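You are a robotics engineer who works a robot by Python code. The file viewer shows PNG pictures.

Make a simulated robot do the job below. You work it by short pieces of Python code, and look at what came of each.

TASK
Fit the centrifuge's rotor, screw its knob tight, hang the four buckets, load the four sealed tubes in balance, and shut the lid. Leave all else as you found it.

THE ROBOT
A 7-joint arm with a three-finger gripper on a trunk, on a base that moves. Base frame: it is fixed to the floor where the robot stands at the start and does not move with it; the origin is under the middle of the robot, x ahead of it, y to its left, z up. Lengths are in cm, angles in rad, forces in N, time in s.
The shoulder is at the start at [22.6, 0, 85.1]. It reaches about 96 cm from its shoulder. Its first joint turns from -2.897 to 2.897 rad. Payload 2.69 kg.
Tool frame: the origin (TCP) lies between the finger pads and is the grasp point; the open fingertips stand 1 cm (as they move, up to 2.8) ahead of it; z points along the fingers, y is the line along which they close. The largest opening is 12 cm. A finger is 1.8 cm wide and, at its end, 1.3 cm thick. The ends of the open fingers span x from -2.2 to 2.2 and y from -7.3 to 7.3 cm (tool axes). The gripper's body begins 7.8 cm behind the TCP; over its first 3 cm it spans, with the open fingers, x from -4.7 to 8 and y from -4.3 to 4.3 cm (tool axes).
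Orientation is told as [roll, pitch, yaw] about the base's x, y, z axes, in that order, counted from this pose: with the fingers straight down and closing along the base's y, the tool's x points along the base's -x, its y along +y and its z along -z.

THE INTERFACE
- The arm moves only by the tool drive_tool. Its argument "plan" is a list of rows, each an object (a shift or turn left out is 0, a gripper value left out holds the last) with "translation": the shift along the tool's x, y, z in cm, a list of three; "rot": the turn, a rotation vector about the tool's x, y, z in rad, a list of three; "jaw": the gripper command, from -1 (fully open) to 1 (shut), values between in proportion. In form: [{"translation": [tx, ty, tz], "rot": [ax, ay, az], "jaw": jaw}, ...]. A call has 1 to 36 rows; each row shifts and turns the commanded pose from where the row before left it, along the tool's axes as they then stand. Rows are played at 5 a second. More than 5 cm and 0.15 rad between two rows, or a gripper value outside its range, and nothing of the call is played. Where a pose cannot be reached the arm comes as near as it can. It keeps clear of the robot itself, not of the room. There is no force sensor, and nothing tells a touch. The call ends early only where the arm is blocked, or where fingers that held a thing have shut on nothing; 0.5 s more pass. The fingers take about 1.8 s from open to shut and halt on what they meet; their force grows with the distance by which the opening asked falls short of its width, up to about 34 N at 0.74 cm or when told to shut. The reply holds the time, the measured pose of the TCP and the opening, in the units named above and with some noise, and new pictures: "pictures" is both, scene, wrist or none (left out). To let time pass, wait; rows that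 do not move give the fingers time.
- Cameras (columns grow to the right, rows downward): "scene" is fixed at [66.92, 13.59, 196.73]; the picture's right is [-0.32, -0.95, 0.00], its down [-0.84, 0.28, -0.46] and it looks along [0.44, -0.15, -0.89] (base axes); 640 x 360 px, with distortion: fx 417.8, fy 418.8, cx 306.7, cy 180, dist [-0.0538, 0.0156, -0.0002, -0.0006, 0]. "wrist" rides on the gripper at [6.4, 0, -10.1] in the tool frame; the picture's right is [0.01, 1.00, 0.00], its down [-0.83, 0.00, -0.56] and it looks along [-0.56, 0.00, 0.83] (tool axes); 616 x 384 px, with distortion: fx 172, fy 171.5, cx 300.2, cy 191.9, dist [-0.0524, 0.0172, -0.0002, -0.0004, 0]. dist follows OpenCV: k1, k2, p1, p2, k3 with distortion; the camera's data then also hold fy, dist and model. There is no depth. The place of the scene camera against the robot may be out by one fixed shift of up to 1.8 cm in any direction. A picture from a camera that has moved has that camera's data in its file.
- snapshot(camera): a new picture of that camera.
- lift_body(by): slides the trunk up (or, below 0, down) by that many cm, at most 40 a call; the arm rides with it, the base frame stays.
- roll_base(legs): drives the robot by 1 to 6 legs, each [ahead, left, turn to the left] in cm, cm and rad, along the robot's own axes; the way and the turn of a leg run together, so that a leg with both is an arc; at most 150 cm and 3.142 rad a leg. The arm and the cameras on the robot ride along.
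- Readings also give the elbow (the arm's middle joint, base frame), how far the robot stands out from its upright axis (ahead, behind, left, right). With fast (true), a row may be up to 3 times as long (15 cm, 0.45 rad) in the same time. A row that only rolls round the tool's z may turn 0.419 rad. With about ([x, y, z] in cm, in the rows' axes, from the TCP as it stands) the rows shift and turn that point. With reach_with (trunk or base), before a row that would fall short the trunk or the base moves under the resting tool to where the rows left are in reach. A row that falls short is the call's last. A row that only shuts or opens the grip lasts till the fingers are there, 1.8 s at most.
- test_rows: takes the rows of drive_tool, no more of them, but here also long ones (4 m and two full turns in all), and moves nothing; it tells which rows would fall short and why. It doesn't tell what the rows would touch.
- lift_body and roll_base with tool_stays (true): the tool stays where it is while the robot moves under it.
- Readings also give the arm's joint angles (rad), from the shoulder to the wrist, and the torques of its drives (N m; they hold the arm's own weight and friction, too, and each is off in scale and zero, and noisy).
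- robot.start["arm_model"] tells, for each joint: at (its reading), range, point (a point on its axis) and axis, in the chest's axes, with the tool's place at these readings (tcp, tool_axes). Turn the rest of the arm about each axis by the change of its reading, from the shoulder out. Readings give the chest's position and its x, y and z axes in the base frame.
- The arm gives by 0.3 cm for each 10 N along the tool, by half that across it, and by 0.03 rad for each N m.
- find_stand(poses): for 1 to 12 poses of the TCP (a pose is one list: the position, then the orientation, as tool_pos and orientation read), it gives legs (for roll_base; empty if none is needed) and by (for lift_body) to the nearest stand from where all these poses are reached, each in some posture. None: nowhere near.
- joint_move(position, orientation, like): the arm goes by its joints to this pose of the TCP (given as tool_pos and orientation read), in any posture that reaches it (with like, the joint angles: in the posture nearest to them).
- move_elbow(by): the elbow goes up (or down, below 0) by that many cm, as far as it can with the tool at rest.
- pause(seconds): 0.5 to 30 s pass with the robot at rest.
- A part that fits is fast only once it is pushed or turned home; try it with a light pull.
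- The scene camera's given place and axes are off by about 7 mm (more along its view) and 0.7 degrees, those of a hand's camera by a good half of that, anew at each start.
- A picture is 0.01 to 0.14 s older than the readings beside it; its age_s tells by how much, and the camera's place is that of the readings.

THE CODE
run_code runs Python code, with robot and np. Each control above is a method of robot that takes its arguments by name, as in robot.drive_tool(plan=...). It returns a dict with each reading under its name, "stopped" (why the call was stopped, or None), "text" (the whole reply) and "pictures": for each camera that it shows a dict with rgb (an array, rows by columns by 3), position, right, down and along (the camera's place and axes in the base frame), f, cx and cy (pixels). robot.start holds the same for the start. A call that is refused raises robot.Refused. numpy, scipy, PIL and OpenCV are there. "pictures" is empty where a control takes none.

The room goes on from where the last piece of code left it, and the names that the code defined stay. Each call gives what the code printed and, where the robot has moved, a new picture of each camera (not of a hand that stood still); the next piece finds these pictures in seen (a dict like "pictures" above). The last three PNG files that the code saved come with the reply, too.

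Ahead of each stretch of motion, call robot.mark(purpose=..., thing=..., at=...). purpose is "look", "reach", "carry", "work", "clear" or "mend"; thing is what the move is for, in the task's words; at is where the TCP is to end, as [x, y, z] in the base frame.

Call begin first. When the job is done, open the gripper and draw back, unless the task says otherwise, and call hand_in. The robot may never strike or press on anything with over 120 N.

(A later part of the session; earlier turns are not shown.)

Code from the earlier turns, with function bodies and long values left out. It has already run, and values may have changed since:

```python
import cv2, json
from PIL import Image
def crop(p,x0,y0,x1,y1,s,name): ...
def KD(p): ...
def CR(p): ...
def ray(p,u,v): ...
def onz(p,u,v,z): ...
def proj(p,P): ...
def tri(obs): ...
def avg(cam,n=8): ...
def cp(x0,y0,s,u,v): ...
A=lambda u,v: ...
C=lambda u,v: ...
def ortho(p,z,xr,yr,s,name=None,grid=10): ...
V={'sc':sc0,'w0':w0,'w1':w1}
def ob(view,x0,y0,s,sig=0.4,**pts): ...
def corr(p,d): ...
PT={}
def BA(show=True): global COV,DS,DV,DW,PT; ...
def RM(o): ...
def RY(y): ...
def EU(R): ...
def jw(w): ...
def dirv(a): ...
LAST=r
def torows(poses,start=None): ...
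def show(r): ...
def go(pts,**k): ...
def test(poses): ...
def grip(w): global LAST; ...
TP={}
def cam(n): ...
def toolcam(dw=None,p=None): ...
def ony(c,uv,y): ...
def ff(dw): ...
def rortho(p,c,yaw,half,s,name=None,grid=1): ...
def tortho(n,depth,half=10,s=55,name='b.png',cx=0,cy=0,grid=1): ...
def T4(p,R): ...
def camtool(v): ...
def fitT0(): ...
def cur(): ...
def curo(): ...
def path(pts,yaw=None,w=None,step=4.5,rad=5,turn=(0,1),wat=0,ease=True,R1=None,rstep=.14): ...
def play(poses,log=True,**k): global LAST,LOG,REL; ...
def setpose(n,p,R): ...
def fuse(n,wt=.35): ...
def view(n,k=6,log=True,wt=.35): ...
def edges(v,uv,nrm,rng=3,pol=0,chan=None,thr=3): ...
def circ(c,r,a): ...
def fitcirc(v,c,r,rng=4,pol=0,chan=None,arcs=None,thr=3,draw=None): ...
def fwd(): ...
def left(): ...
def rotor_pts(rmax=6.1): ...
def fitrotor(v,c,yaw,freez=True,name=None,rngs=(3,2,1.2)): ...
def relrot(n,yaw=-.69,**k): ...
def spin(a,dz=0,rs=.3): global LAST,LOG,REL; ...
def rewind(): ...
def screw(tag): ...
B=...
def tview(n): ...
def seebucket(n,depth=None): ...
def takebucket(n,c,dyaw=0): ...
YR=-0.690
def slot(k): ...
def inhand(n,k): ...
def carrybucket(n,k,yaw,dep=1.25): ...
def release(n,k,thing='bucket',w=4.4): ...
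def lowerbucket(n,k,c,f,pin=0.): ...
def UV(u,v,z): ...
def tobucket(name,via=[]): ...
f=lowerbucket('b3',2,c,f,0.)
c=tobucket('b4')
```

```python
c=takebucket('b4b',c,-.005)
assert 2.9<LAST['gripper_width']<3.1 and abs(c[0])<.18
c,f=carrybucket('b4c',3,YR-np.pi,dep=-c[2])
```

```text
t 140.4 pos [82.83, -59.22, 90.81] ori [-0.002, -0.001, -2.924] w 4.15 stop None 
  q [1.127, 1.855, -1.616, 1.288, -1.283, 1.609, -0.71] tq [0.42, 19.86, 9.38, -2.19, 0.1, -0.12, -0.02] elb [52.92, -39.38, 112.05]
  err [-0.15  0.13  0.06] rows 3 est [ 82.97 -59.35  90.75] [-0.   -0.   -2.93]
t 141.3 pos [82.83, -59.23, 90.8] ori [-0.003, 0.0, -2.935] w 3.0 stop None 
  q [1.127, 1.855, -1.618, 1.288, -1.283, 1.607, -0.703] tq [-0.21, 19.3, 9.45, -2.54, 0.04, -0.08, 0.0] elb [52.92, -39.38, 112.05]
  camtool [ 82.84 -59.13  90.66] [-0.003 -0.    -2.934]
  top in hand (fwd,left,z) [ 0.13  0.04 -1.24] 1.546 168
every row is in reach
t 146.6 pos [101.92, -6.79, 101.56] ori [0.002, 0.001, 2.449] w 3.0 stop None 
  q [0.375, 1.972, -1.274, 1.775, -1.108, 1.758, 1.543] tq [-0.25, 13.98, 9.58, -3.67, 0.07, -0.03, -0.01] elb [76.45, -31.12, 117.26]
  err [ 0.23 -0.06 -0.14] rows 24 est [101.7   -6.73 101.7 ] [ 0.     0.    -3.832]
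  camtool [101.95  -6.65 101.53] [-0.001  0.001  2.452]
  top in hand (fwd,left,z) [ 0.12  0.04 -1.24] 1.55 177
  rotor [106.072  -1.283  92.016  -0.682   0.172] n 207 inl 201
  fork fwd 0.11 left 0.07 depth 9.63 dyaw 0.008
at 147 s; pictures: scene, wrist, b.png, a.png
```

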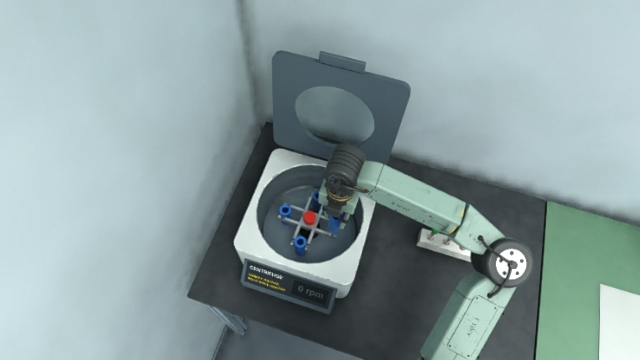

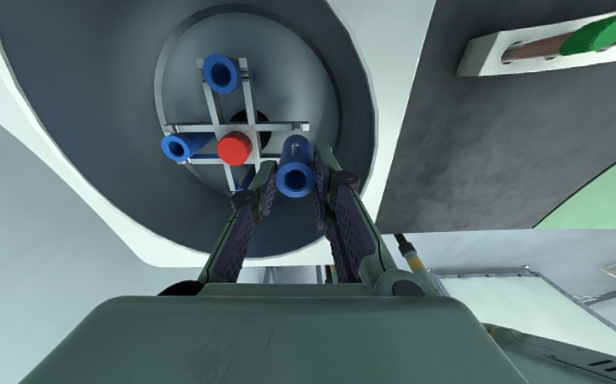

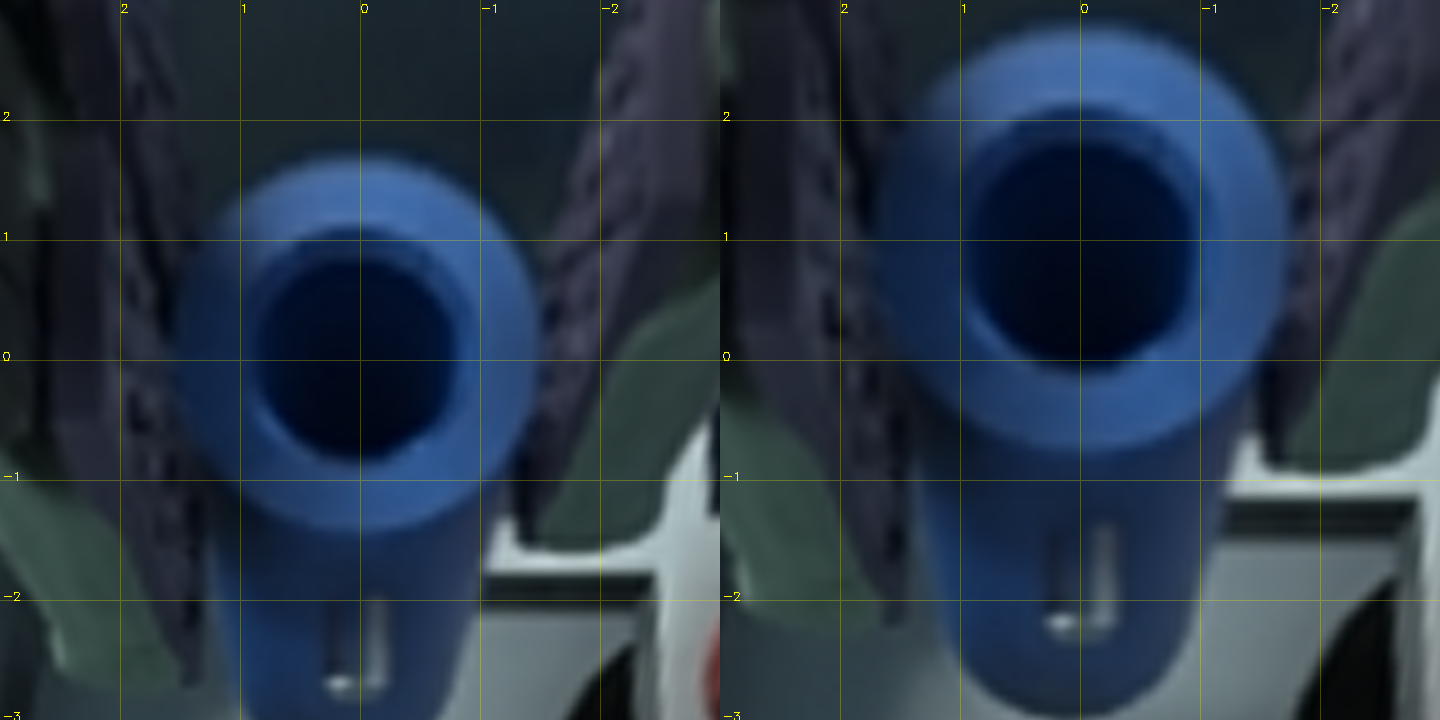

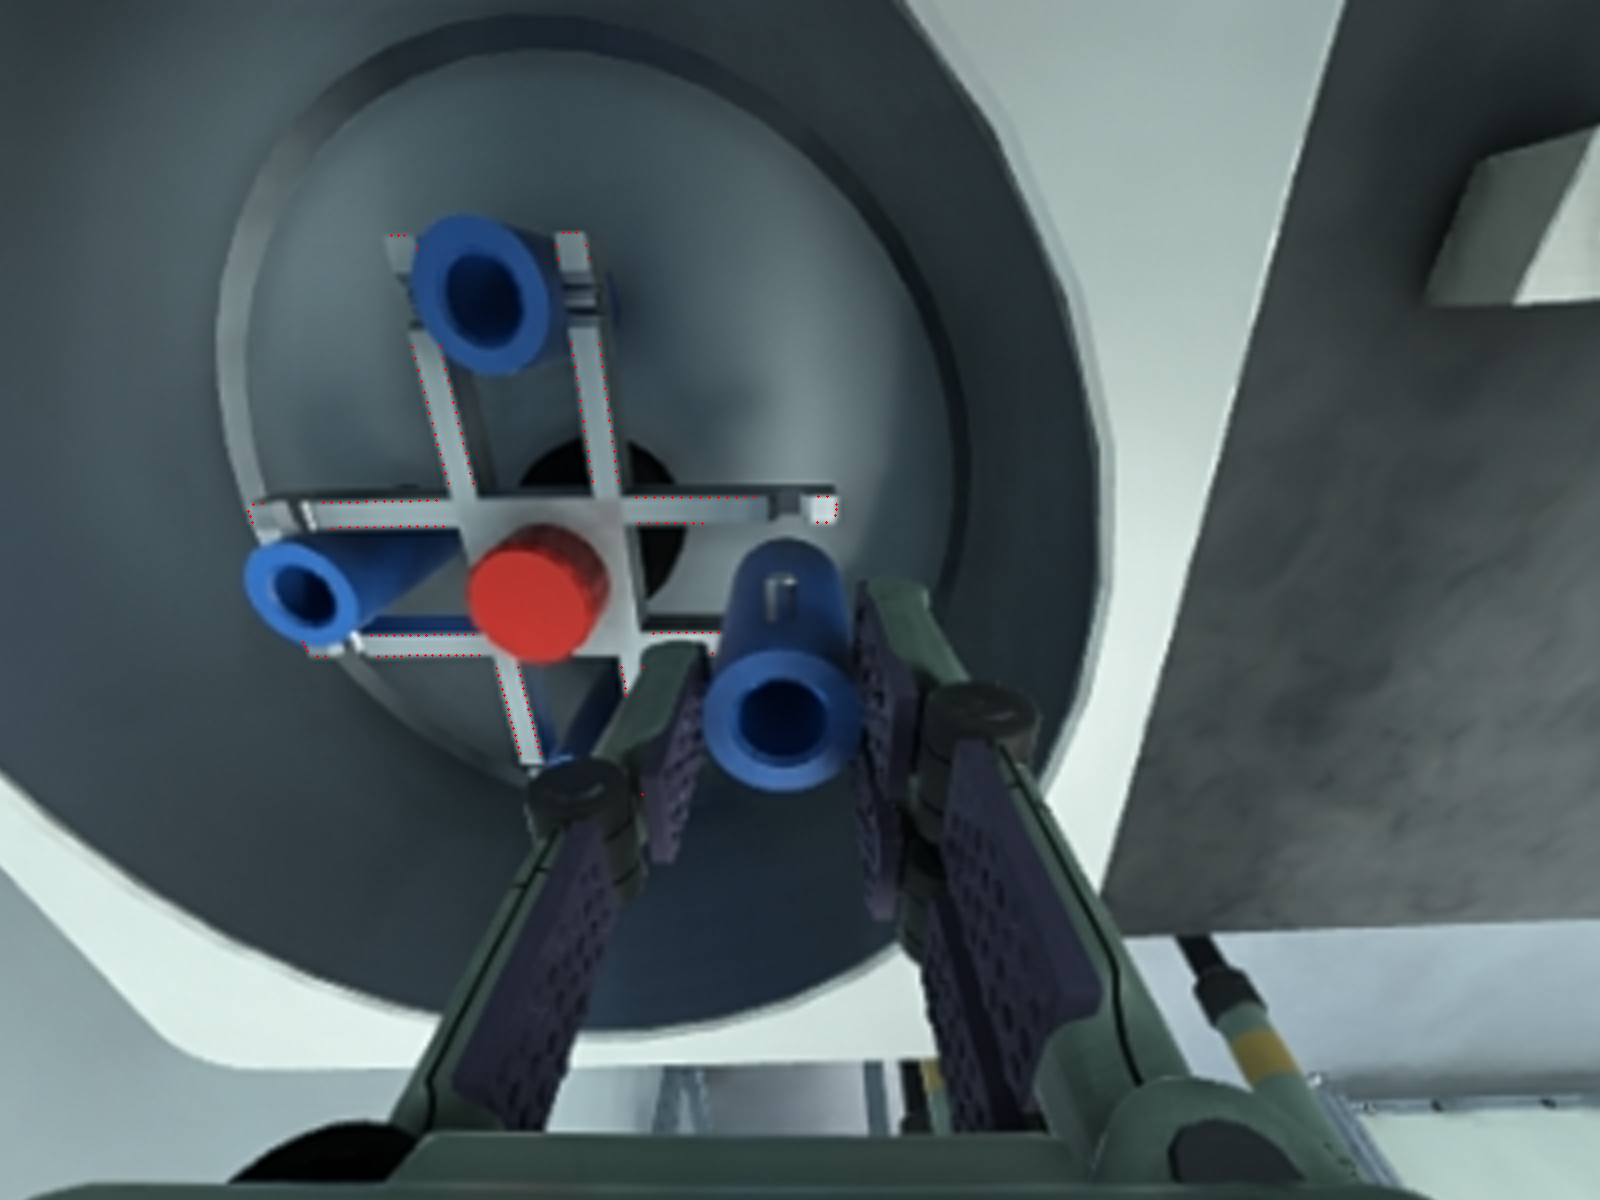

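```python
f=lowerbucket('b4',3,c,f,.01)
def side(v,c,d,half,zr,s):
    t=np.arange(-half,half,1/s);zs=np.arange(zr[1],zr[0],-1/s);Tt,Z=np.meshgrid(t,zs)
    P=np.stack([c[0]+Tt*d[0],c[1]+Tt*d[1],Z],-1).reshape(-1,3);uv=proj(v,P).reshape(len(zs),-1,2).astype(np.float32)
    im=cv2.remap(v['rgb'],uv[...,0],uv[...,1],cv2.INTER_CUBIC)
    for z in range(int(zr[0])+1,int(zr[1])): 
        y=int((zr[1]-z)*s);cv2.line(im,(0,y),(8,y),(255,255,0),1);cv2.putText(im,str(z),(10,y+4),0,.35,(255,255,0),1)
    return im
d=PT['y2']-PT['g1'];d[2]=0;d/=np.linalg.norm(d);cm=(PT['y2']+PT['g1'])/2
ims=[side(cam(n),cm,d,10,(81,94),36) for n in('w0','w5','w2','w6','b2a','b4a')]
Image.fromarray(np.vstack([np.hstack(ims[i:i+2]) for i in(0,2,4)])).save('c.png')
print({k:PT[k].round(2) for k in('g1','g2','y1','y2')})
```

```text
t 147.4 pos [101.89, -6.8, 99.93] ori [0.002, 0.001, 2.449] w 3.0 stop None 
  q [0.382, 1.955, -1.295, 1.806, -1.129, 1.731, 1.55] tq [0.48, 13.7, 9.72, -3.39, 0.11, -0.07, -0.04] elb [76.45, -31.54, 116.17]
  err [ 0.17 -0.03 -0.04] rows 2 est [101.72  -6.78  99.97] [ 0.     0.    -3.833]
  camtool [101.95  -6.87  99.85] [-0.001 -0.     2.453]
  top in hand (fwd,left,z) [ 0.12  0.03 -1.24] 1.549 179
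  rotor [106.081  -1.239  91.984  -0.685   0.18 ] n 213 inl 198
  fork fwd 0.20 left -0.02 depth 7.95 dyaw 0.006
t 148.6 pos [101.82, -6.7, 95.4] ori [0.002, 0.001, 2.449] w 3.0 stop None 
  q [0.391, 1.906, -1.361, 1.874, -1.189, 1.662, 1.574] tq [0.01, 13.93, 9.75, -2.73, -0.01, -0.07, 0.01] elb [76.53, -32.16, 114.37]
  err [ 0.1   0.02 -0.07] rows 4 est [101.72  -6.72  95.47] [ 0.     0.    -3.833]
  camtool [101.81  -6.54  95.41] [ 0.001 -0.     2.451]
  top in hand (fwd,left,z) [ 0.12  0.03 -1.24] 1.552 170
  rotor [106.124  -1.297  91.993  -0.688   0.133] n 190 inl 183
  fork fwd 0.05 left 0.06 depth 3.45 dyaw 0.003
t 149.5 pos [101.82, -6.8, 94.36] ori [0.0, 0.001, 2.447] w 3.0 stop None 
  q [0.394, 1.892, -1.381, 1.892, -1.206, 1.642, 1.58] tq [-0.18, 13.46, 9.03, -2.97, 0.07, 0.29, -0.06] elb [76.67, -32.37, 113.96]
  err [ 0.1  -0.07  0.19] rows 3 est [101.72  -6.73  94.18] [-0.     0.    -3.833]
  camtool [101.72  -6.64  94.19] [-0.003  0.001  2.451]
  top in hand (fwd,left,z) [ 0.12  0.04 -1.24] 1.55 132
  rotor [106.158  -1.33   91.954  -0.69    0.217] n 198 inl 187
  fork fwd 0.03 left 0.03 depth 2.26 dyaw 0.002
{'g1': array([ 92.58, -32.63,  92.29]), 'g2': array([ 89.77, -36.2 ,  92.38]), 'y1': array([ 86.9 , -39.73,  92.49]), 'y2': array([ 84.19, -43.39,  92.48])}
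at 150 s; pictures: scene, wrist, b.png, a.png, c.png
```

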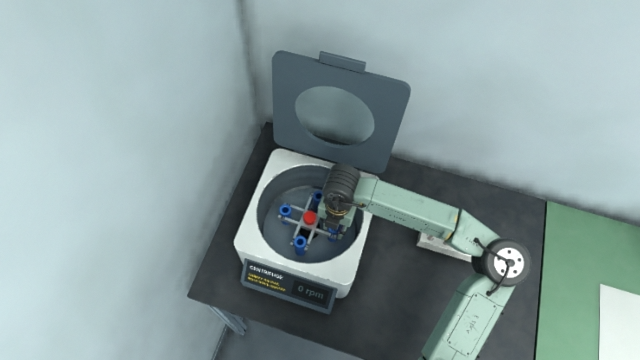

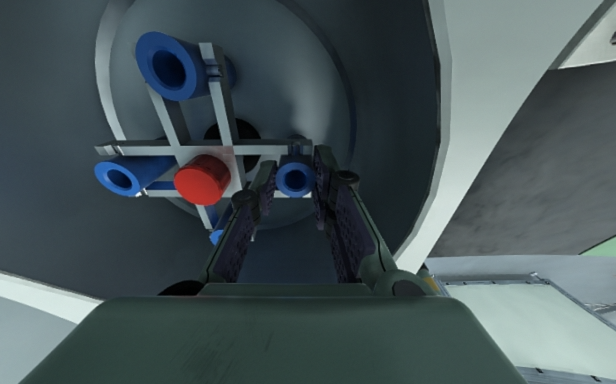

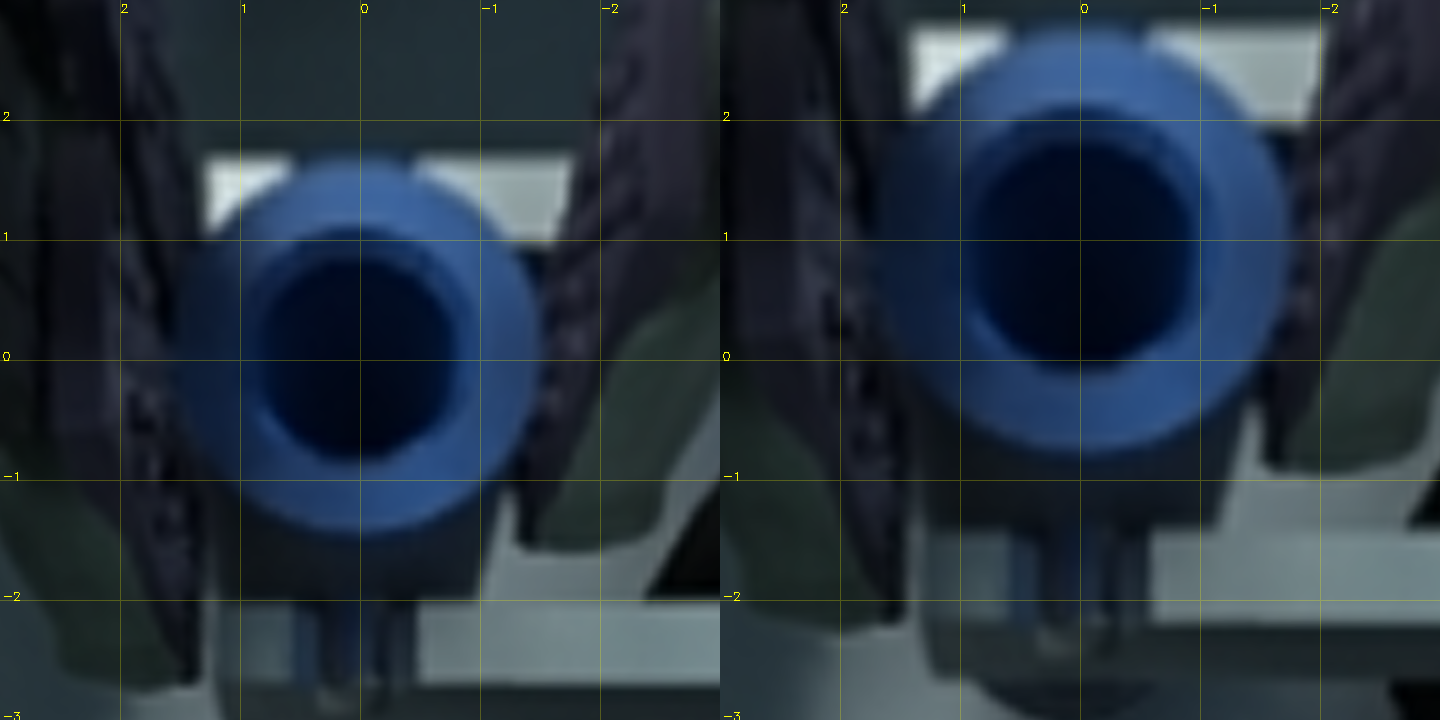

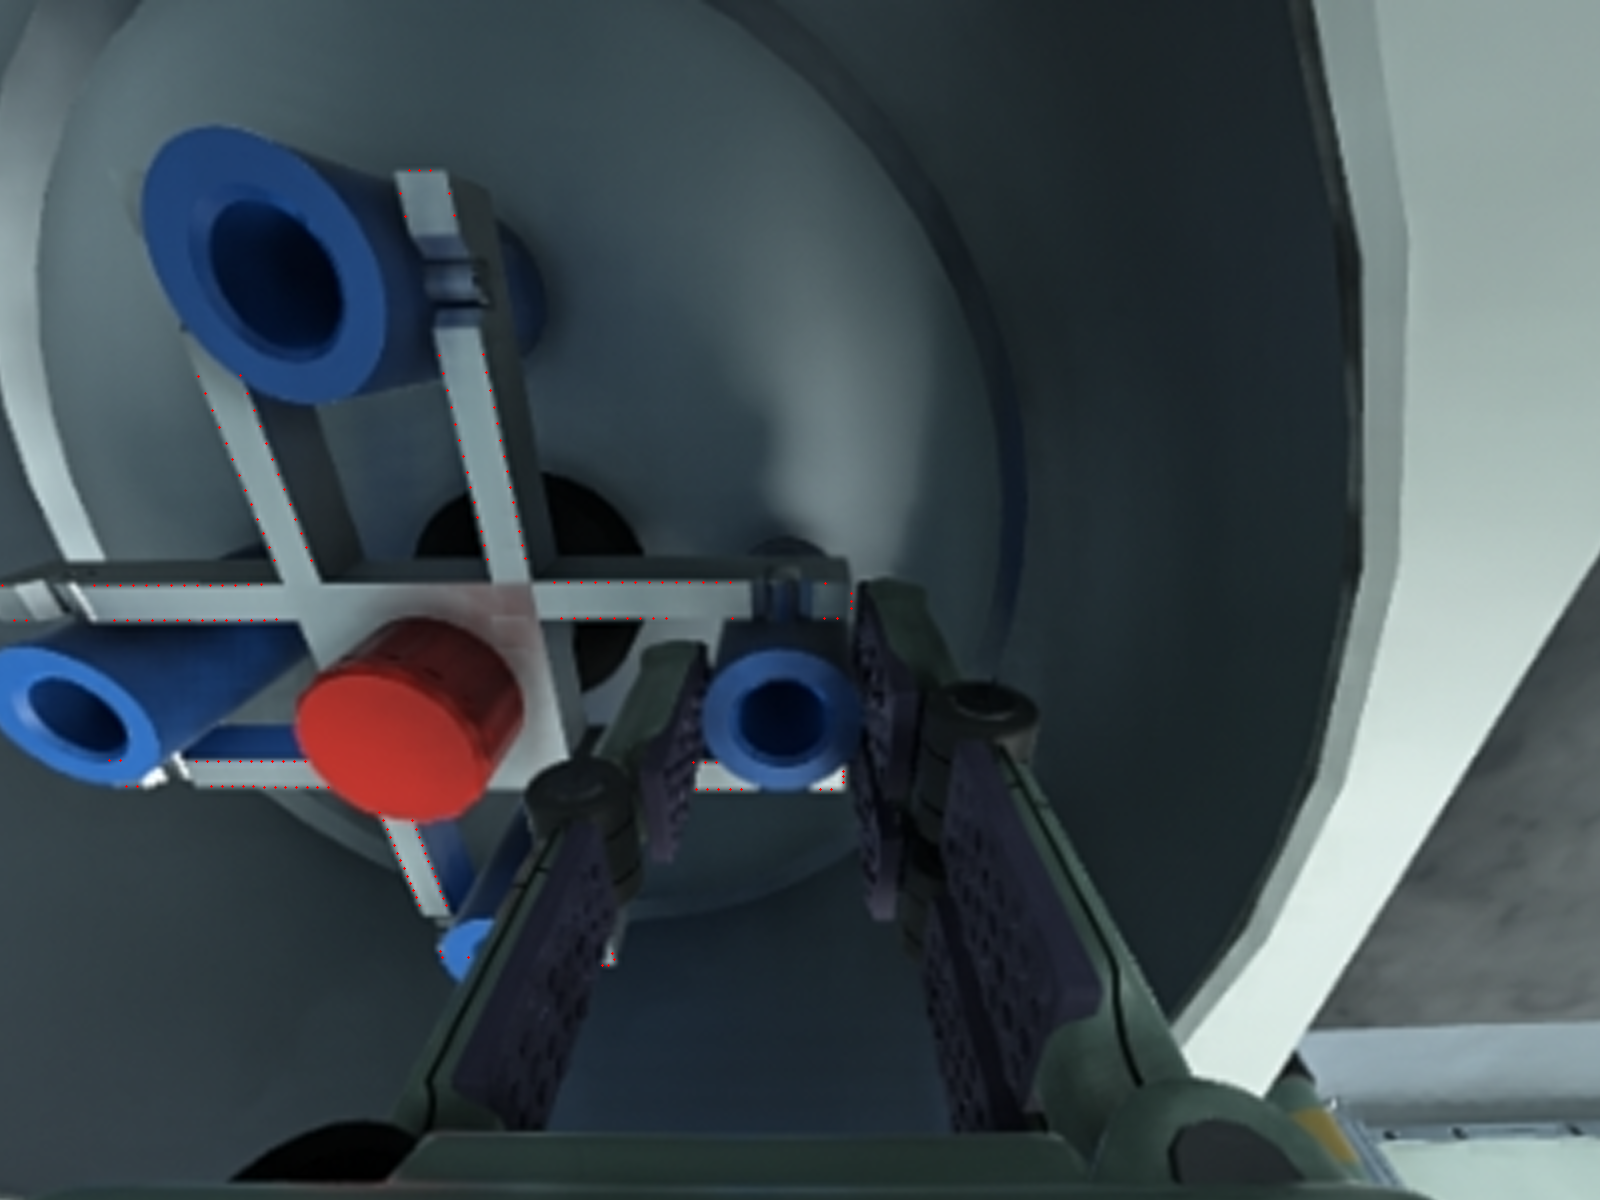

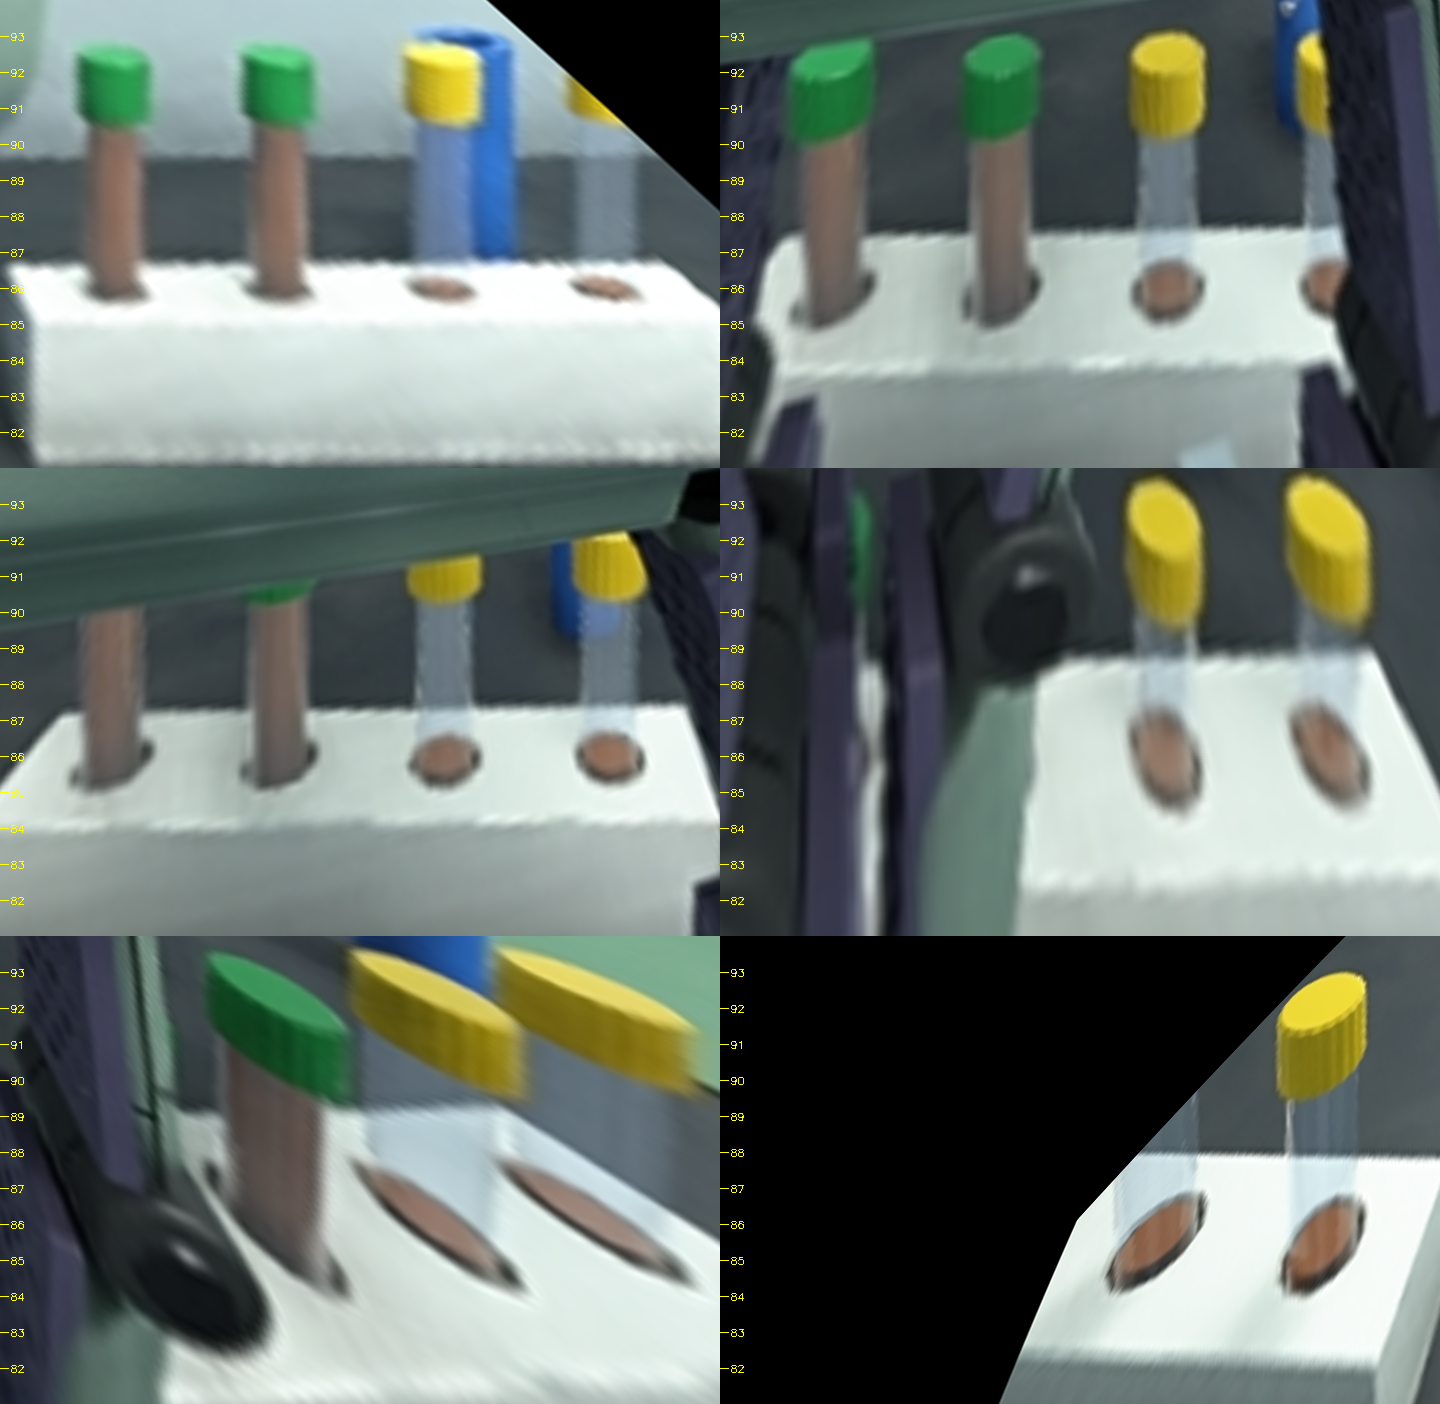

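```python
YT=-2.25
CH={'g':[-.7,1,-.3],'y':[.5,.5,-1]}
def seetube(n,col,depth=None):
    depth=TP[n][0][2]-92.4 if depth is None else depth
    c,r_,k=fitcirc(tview(n),[0,0,-depth],1.0,rng=5,pol=-1,chan=CH[col],arcs=np.linspace(-1.9,1.9,120));print('  cap in hand',c.round(2),r_,k)
    Image.fromarray(np.hstack([tortho(n,depth,2.5,100,None),tortho(n,depth+6.4,2.5,100,None),tortho(n,depth+9.4,2.5,100,None)])).save('b.png');return c
def totube(name,b):
    p=cur()[0]
    robot.mark(purpose='reach',thing='tube',at=[float(b[0]),float(b[1]),93.5])
    ps=path([[p[0],p[1],103.8],[b[0],b[1],103],[b[0],b[1],96.0]],yaw=YT,w=3.8,wat=.3,rad=4,turn=(.12,.88),rstep=.148)
    t=robot.test_rows(plan=torows(ps))['text'];print(t);assert 'every row' in t
    play(ps);view(name+'a');return seetube(name+'a',name[0])
release('b4g',3)
c=totube('g1',[92.58,-32.68])
```

```text
t 150.3 pos [101.77, -6.73, 94.03] ori [0.002, 0.001, 2.449] w 4.44 stop None 
  q [0.394, 1.892, -1.382, 1.894, -1.206, 1.642, 1.58] tq [0.16, 14.08, 9.71, -3.35, 0.07, -0.01, -0.04] elb [76.6, -32.4, 113.96]
  camtool [101.84  -6.7   94.06] [0.    0.001 2.451]
every row is in reach
t 153.9 pos [92.56, -32.91, 95.88] ori [-0.001, 0.001, -2.252] w 3.84 stop None 
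  q [0.983, 1.831, -1.306, 1.855, -1.241, 1.744, -0.609] tq [-0.42, 14.3, 9.83, -2.23, 0.01, -0.11, 0.02] elb [57.81, -39.35, 112.32]
  err [-0.02 -0.23 -0.12] rows 16 est [ 92.58 -32.68  96.  ] [-0.    0.   -2.25]
  camtool [ 92.47 -32.67  95.83] [-0.002  0.001 -2.25 ]
  cap in hand [-0.13 -0.09 -3.55] 0.923 114
at 154 s; pictures: scene, wrist, c.png, b.png
```

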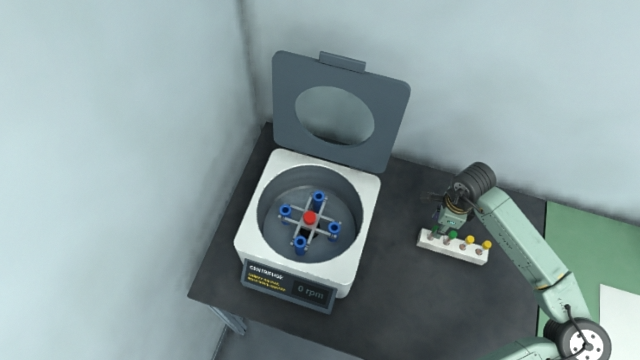

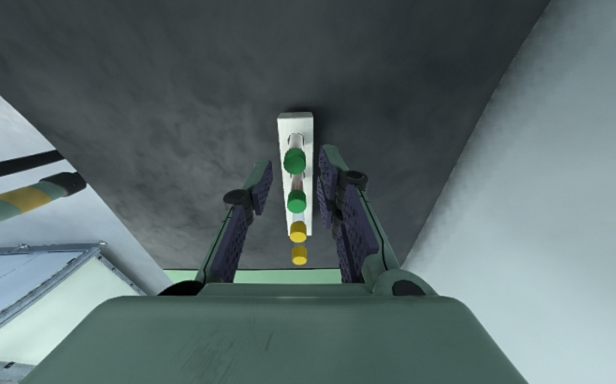

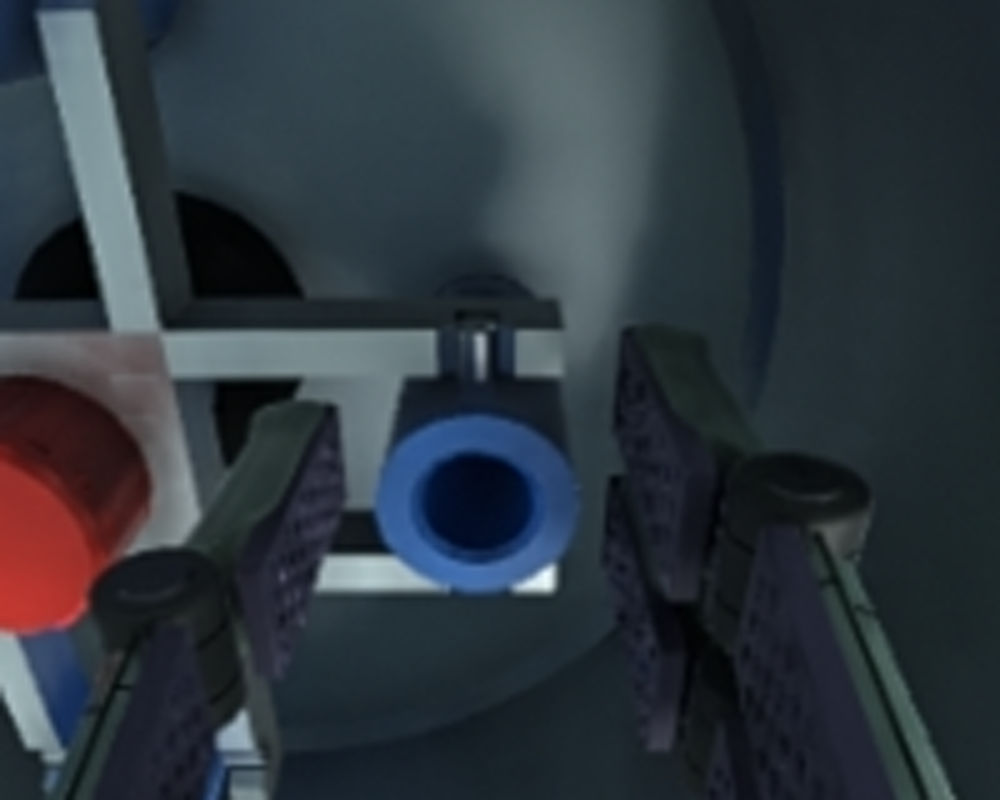

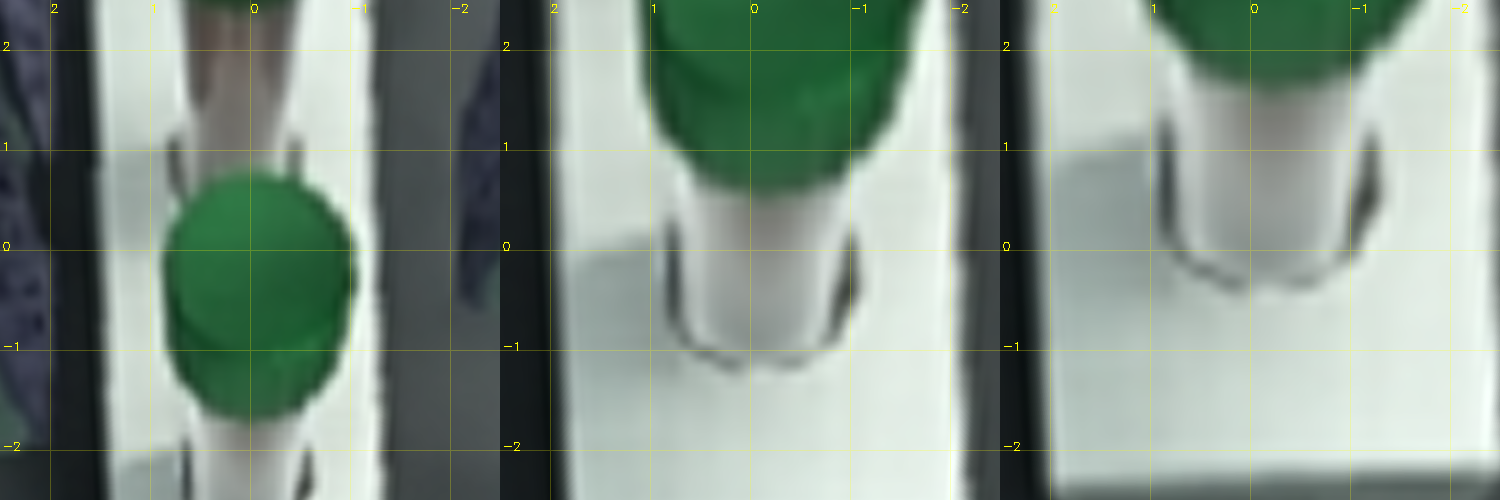

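```python
def taketube(n,c):
    p=cur()[0]+(c[0]-.05)*fwd()+c[1]*left();p[2]=93.5
    go([p],w=3.0,step=1.5)
    grip(1.3)
    view(n);return seetube(n,n[0])
c=taketube('g1b',c)
```

```text
t 154.9 pos [92.59, -32.47, 93.65] ori [-0.001, 0.001, -2.252] w 3.03 stop None 
  q [0.984, 1.803, -1.342, 1.892, -1.274, 1.71, -0.59] tq [-0.47, 14.42, 9.71, -2.29, 0.06, -0.09, -0.05] elb [57.77, -39.7, 111.08]
  err [-0.03  0.01  0.15] rows 3 est [ 92.62 -32.48  93.5 ] [-0.   -0.   -2.25]
t 156.9 pos [92.6, -32.47, 93.65] ori [-0.001, 0.001, -2.252] w 1.96 stop None 
  q [0.984, 1.803, -1.342, 1.892, -1.274, 1.71, -0.59] tq [0.12, 14.39, 9.82, -2.29, 0.07, -0.09, -0.01] elb [57.77, -39.7, 111.08]
  camtool [ 92.52 -32.32  93.51] [-0.003  0.002 -2.25 ]
  cap in hand [ 0.16  0.   -1.13] 0.941 107
at 157 s; pictures: scene, wrist, b.png
```

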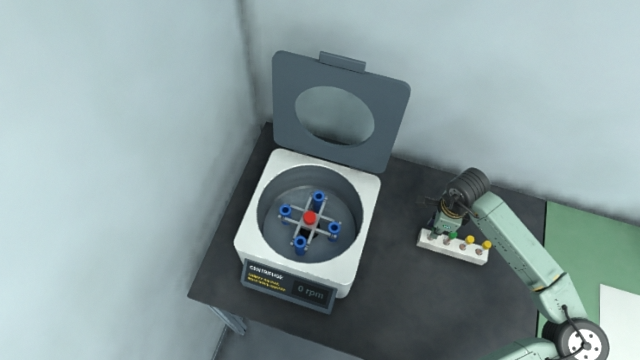

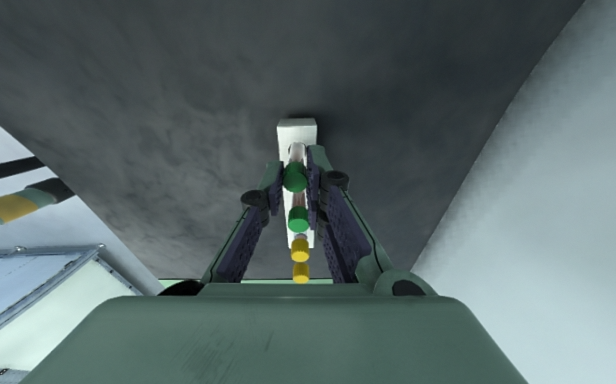

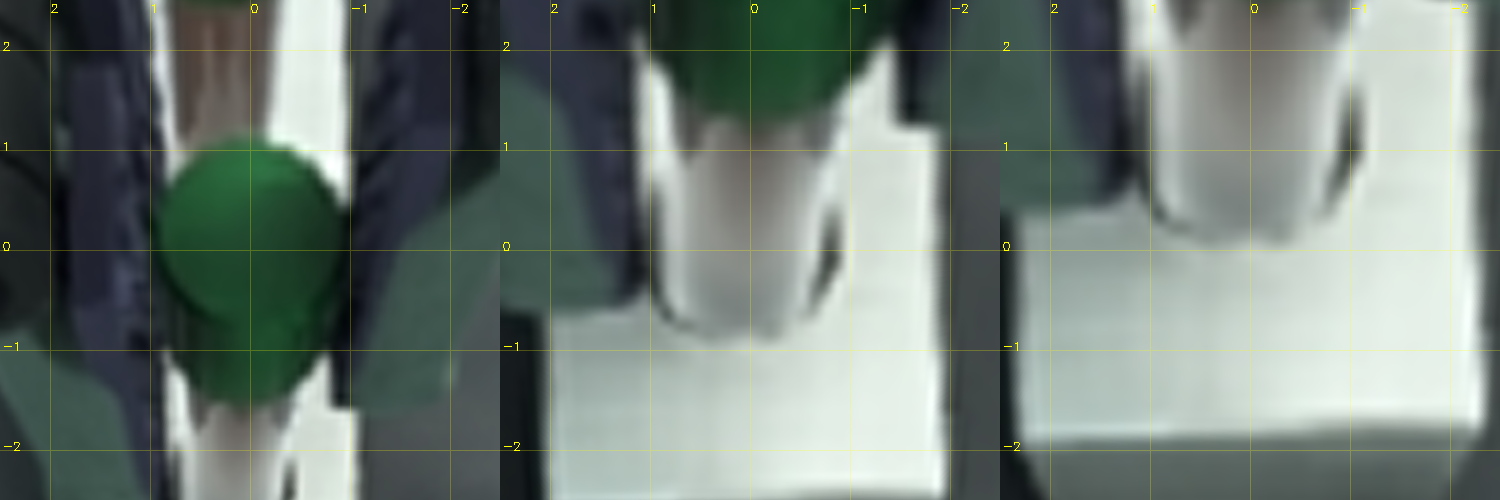

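```python
def seemouth(n,k):
    f=inhand(n,k);dep=f[2]-0.98
    c,r_,m=fitcirc(tview(n),[f[0],f[1],-dep],1.54,rng=2,pol=-1,chan=[-.6,-.2,1],thr=6);print('  mouth in hand',c.round(2),r_,m)
    a=np.hstack([tortho(n,dep,2.5,140,None),tortho(n,10.4,2.5,140,None)])
    Image.fromarray(np.clip(a*1.5,0,255).astype(np.uint8)).save('b.png');return f,c
def carrytube(n,k,via=[]):
    s=slot(k);p=cur()[0]
    robot.mark(purpose='carry',thing='tube',at=[float(s[0]),float(s[1]),97.2])
    ps=path([[p[0],p[1],111]]+via+[[s[0],s[1],111],[s[0],s[1],105.2]],yaw=YT,rad=3.5,step=3.4)
    t=robot.test_rows(plan=torows(ps))['text'];print(t);assert 'every row' in t
    play(ps);view(n,10);return seemouth(n,k)
f,m=carrytube('g1c',0)
V['sc1']=avg('scene',8);crop(V['sc1'],270,150,370,260,9,'c.png')
```

```text
every row is in reach
t 161.0 pos [111.52, -5.7, 105.11] ori [-0.001, 0.001, -2.252] w 1.96 stop None 
  q [0.11, 2.04, -1.424, 1.328, -1.136, 1.81, -0.237] tq [0.1, 16.62, 9.02, -3.27, 0.12, -0.15, 0.01] elb [82.34, -23.94, 118.87]
  err [-0.03  0.09 -0.09] rows 18 est [111.55  -5.78 105.2 ] [-0.   -0.   -2.25]
  camtool [111.33  -5.7  105.03] [-0.001 -0.002 -2.25 ]
  rotor [106.073  -1.357  91.986  -0.688   0.285] n 270 inl 258
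  fork fwd 0.05 left 0.02 depth 13.17 dyaw -0.008
  mouth in hand [  0.03   0.03 -12.19] 1.521 123
at 161 s; pictures: scene, wrist, a.png, b.png, c.png
```

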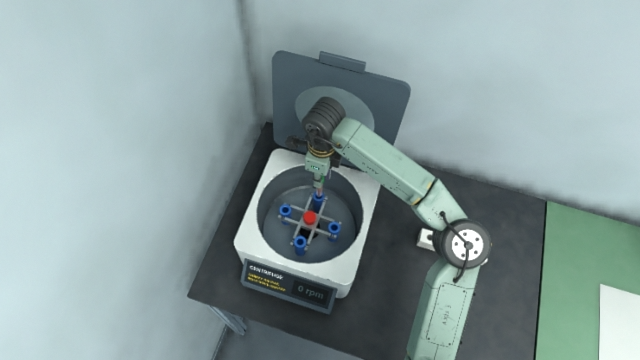

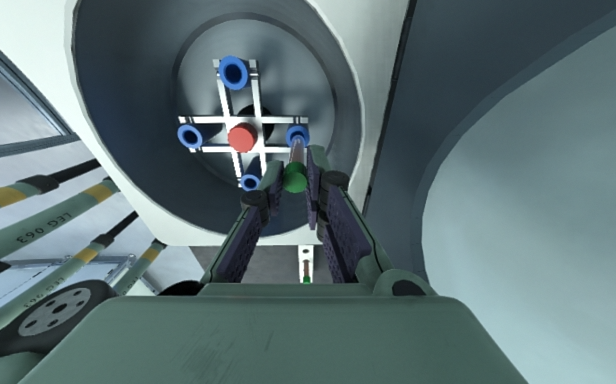

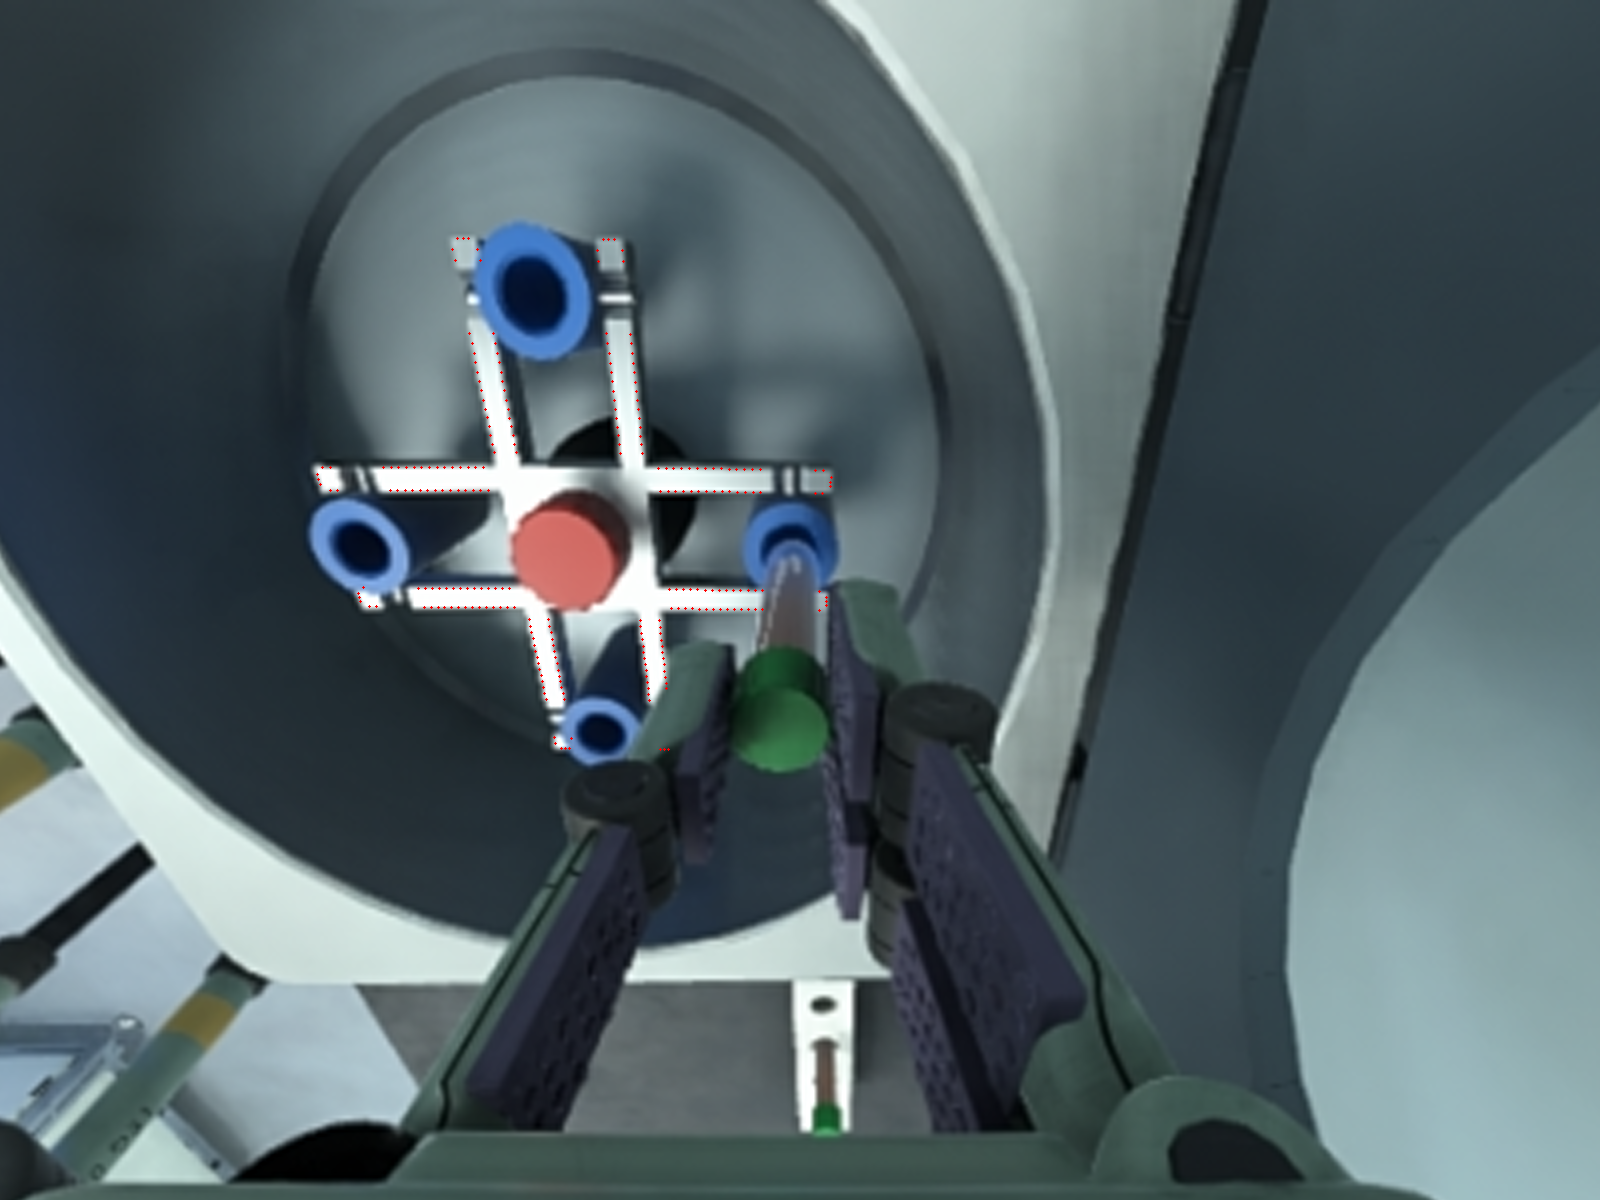

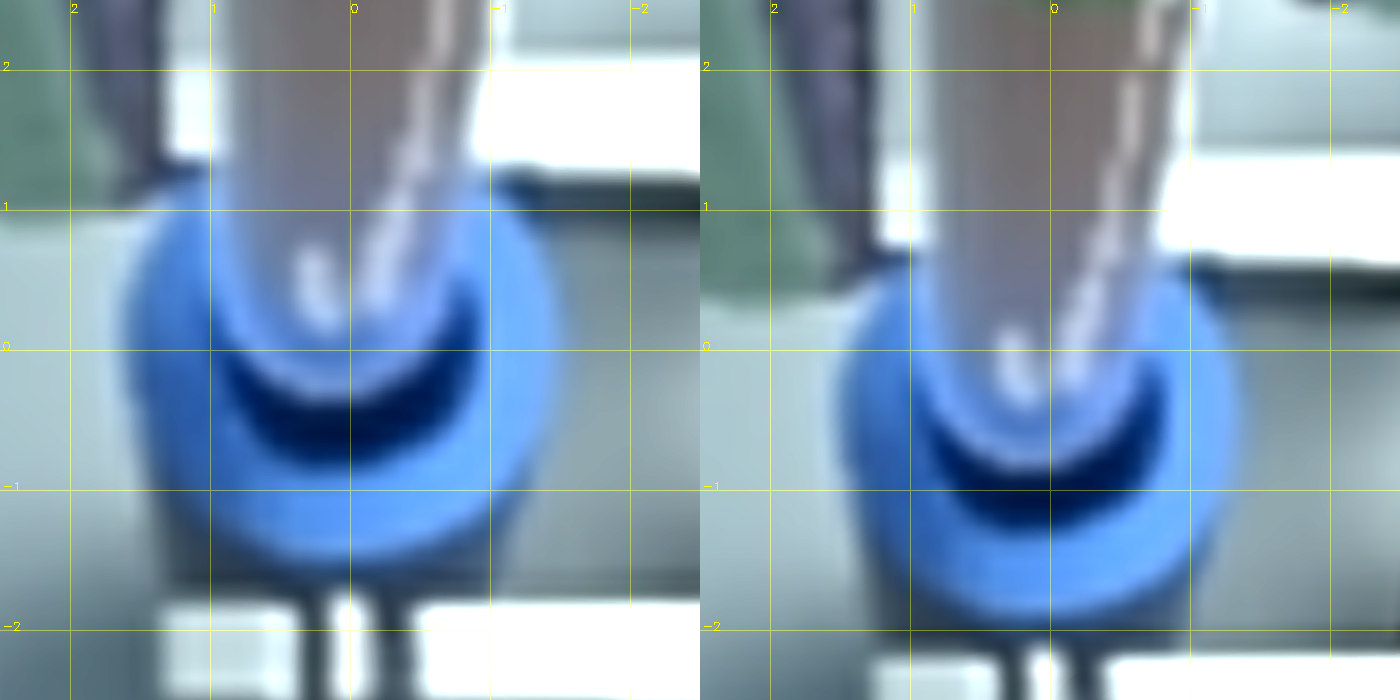

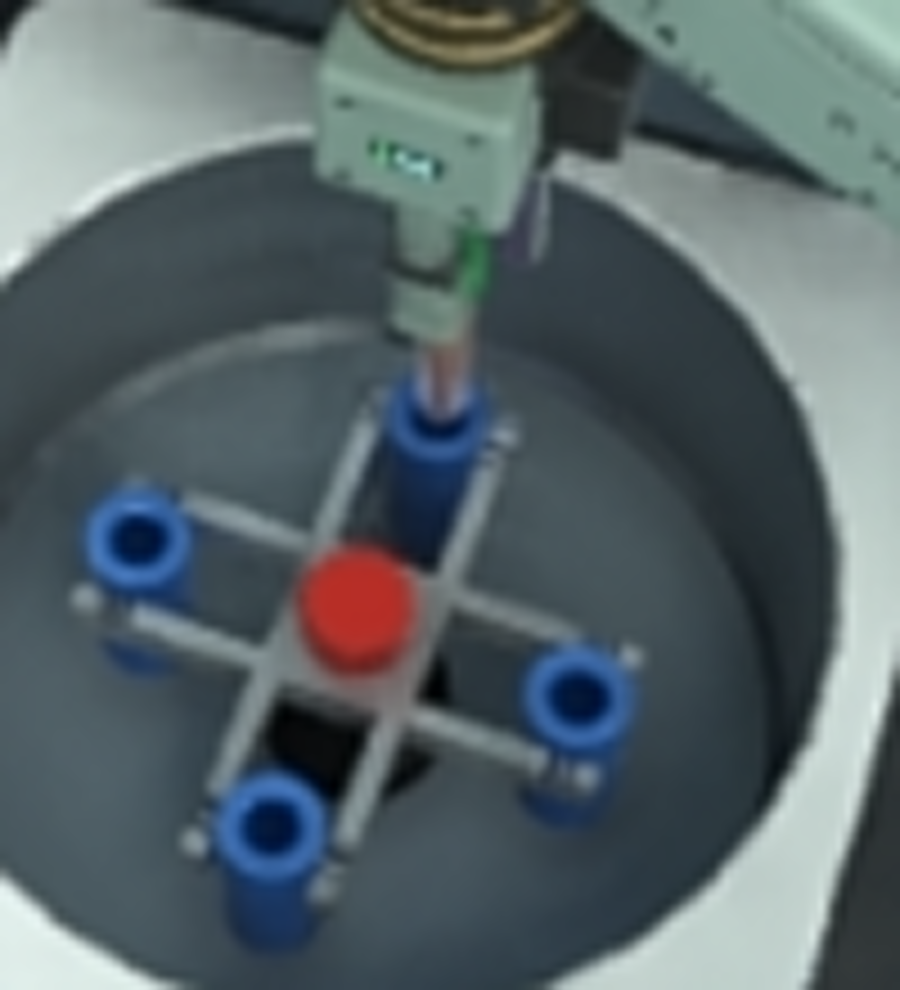

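```python
def intube(n,k,f,m,tb,to=9.2):
    p=cur()[0]+(m[0]-tb[0])*fwd()+(m[1]-tb[1])*left();z0=p[2]-f[2]
    go([[p[0],p[1],p[2]-.5],[p[0],p[1],z0+to]],step=1.0,rad=.3)
    view(n,6,log=False);return seemouth(n,k)+(z0,)
f,m,z0=intube('g1d',0,f,m,(-.03,.12))
```

```text
t 162.4 pos [111.53, -5.73, 101.04] ori [0.001, -0.001, -2.252] w 1.96 stop None 
  q [0.134, 1.995, -1.45, 1.414, -1.166, 1.745, -0.204] tq [-0.06, 16.97, 9.5, -3.41, 0.15, -0.15, -0.06] elb [81.71, -25.32, 117.22]
  err [ 0.09  0.04 -0.19] rows 5 est [111.44  -5.77 101.23] [ 0.   -0.   -2.25]
  camtool [111.27  -5.59 101.24] [-0.002 -0.002 -2.249]
  rotor [106.107  -1.478  91.969  -0.687   0.314] n 247 inl 228
  fork fwd 0.08 left 0.19 depth 9.23 dyaw -0.008
  mouth in hand [ 0.16  0.12 -8.25] 1.543 100
at 162 s; pictures: scene, wrist, a.png, b.png
```

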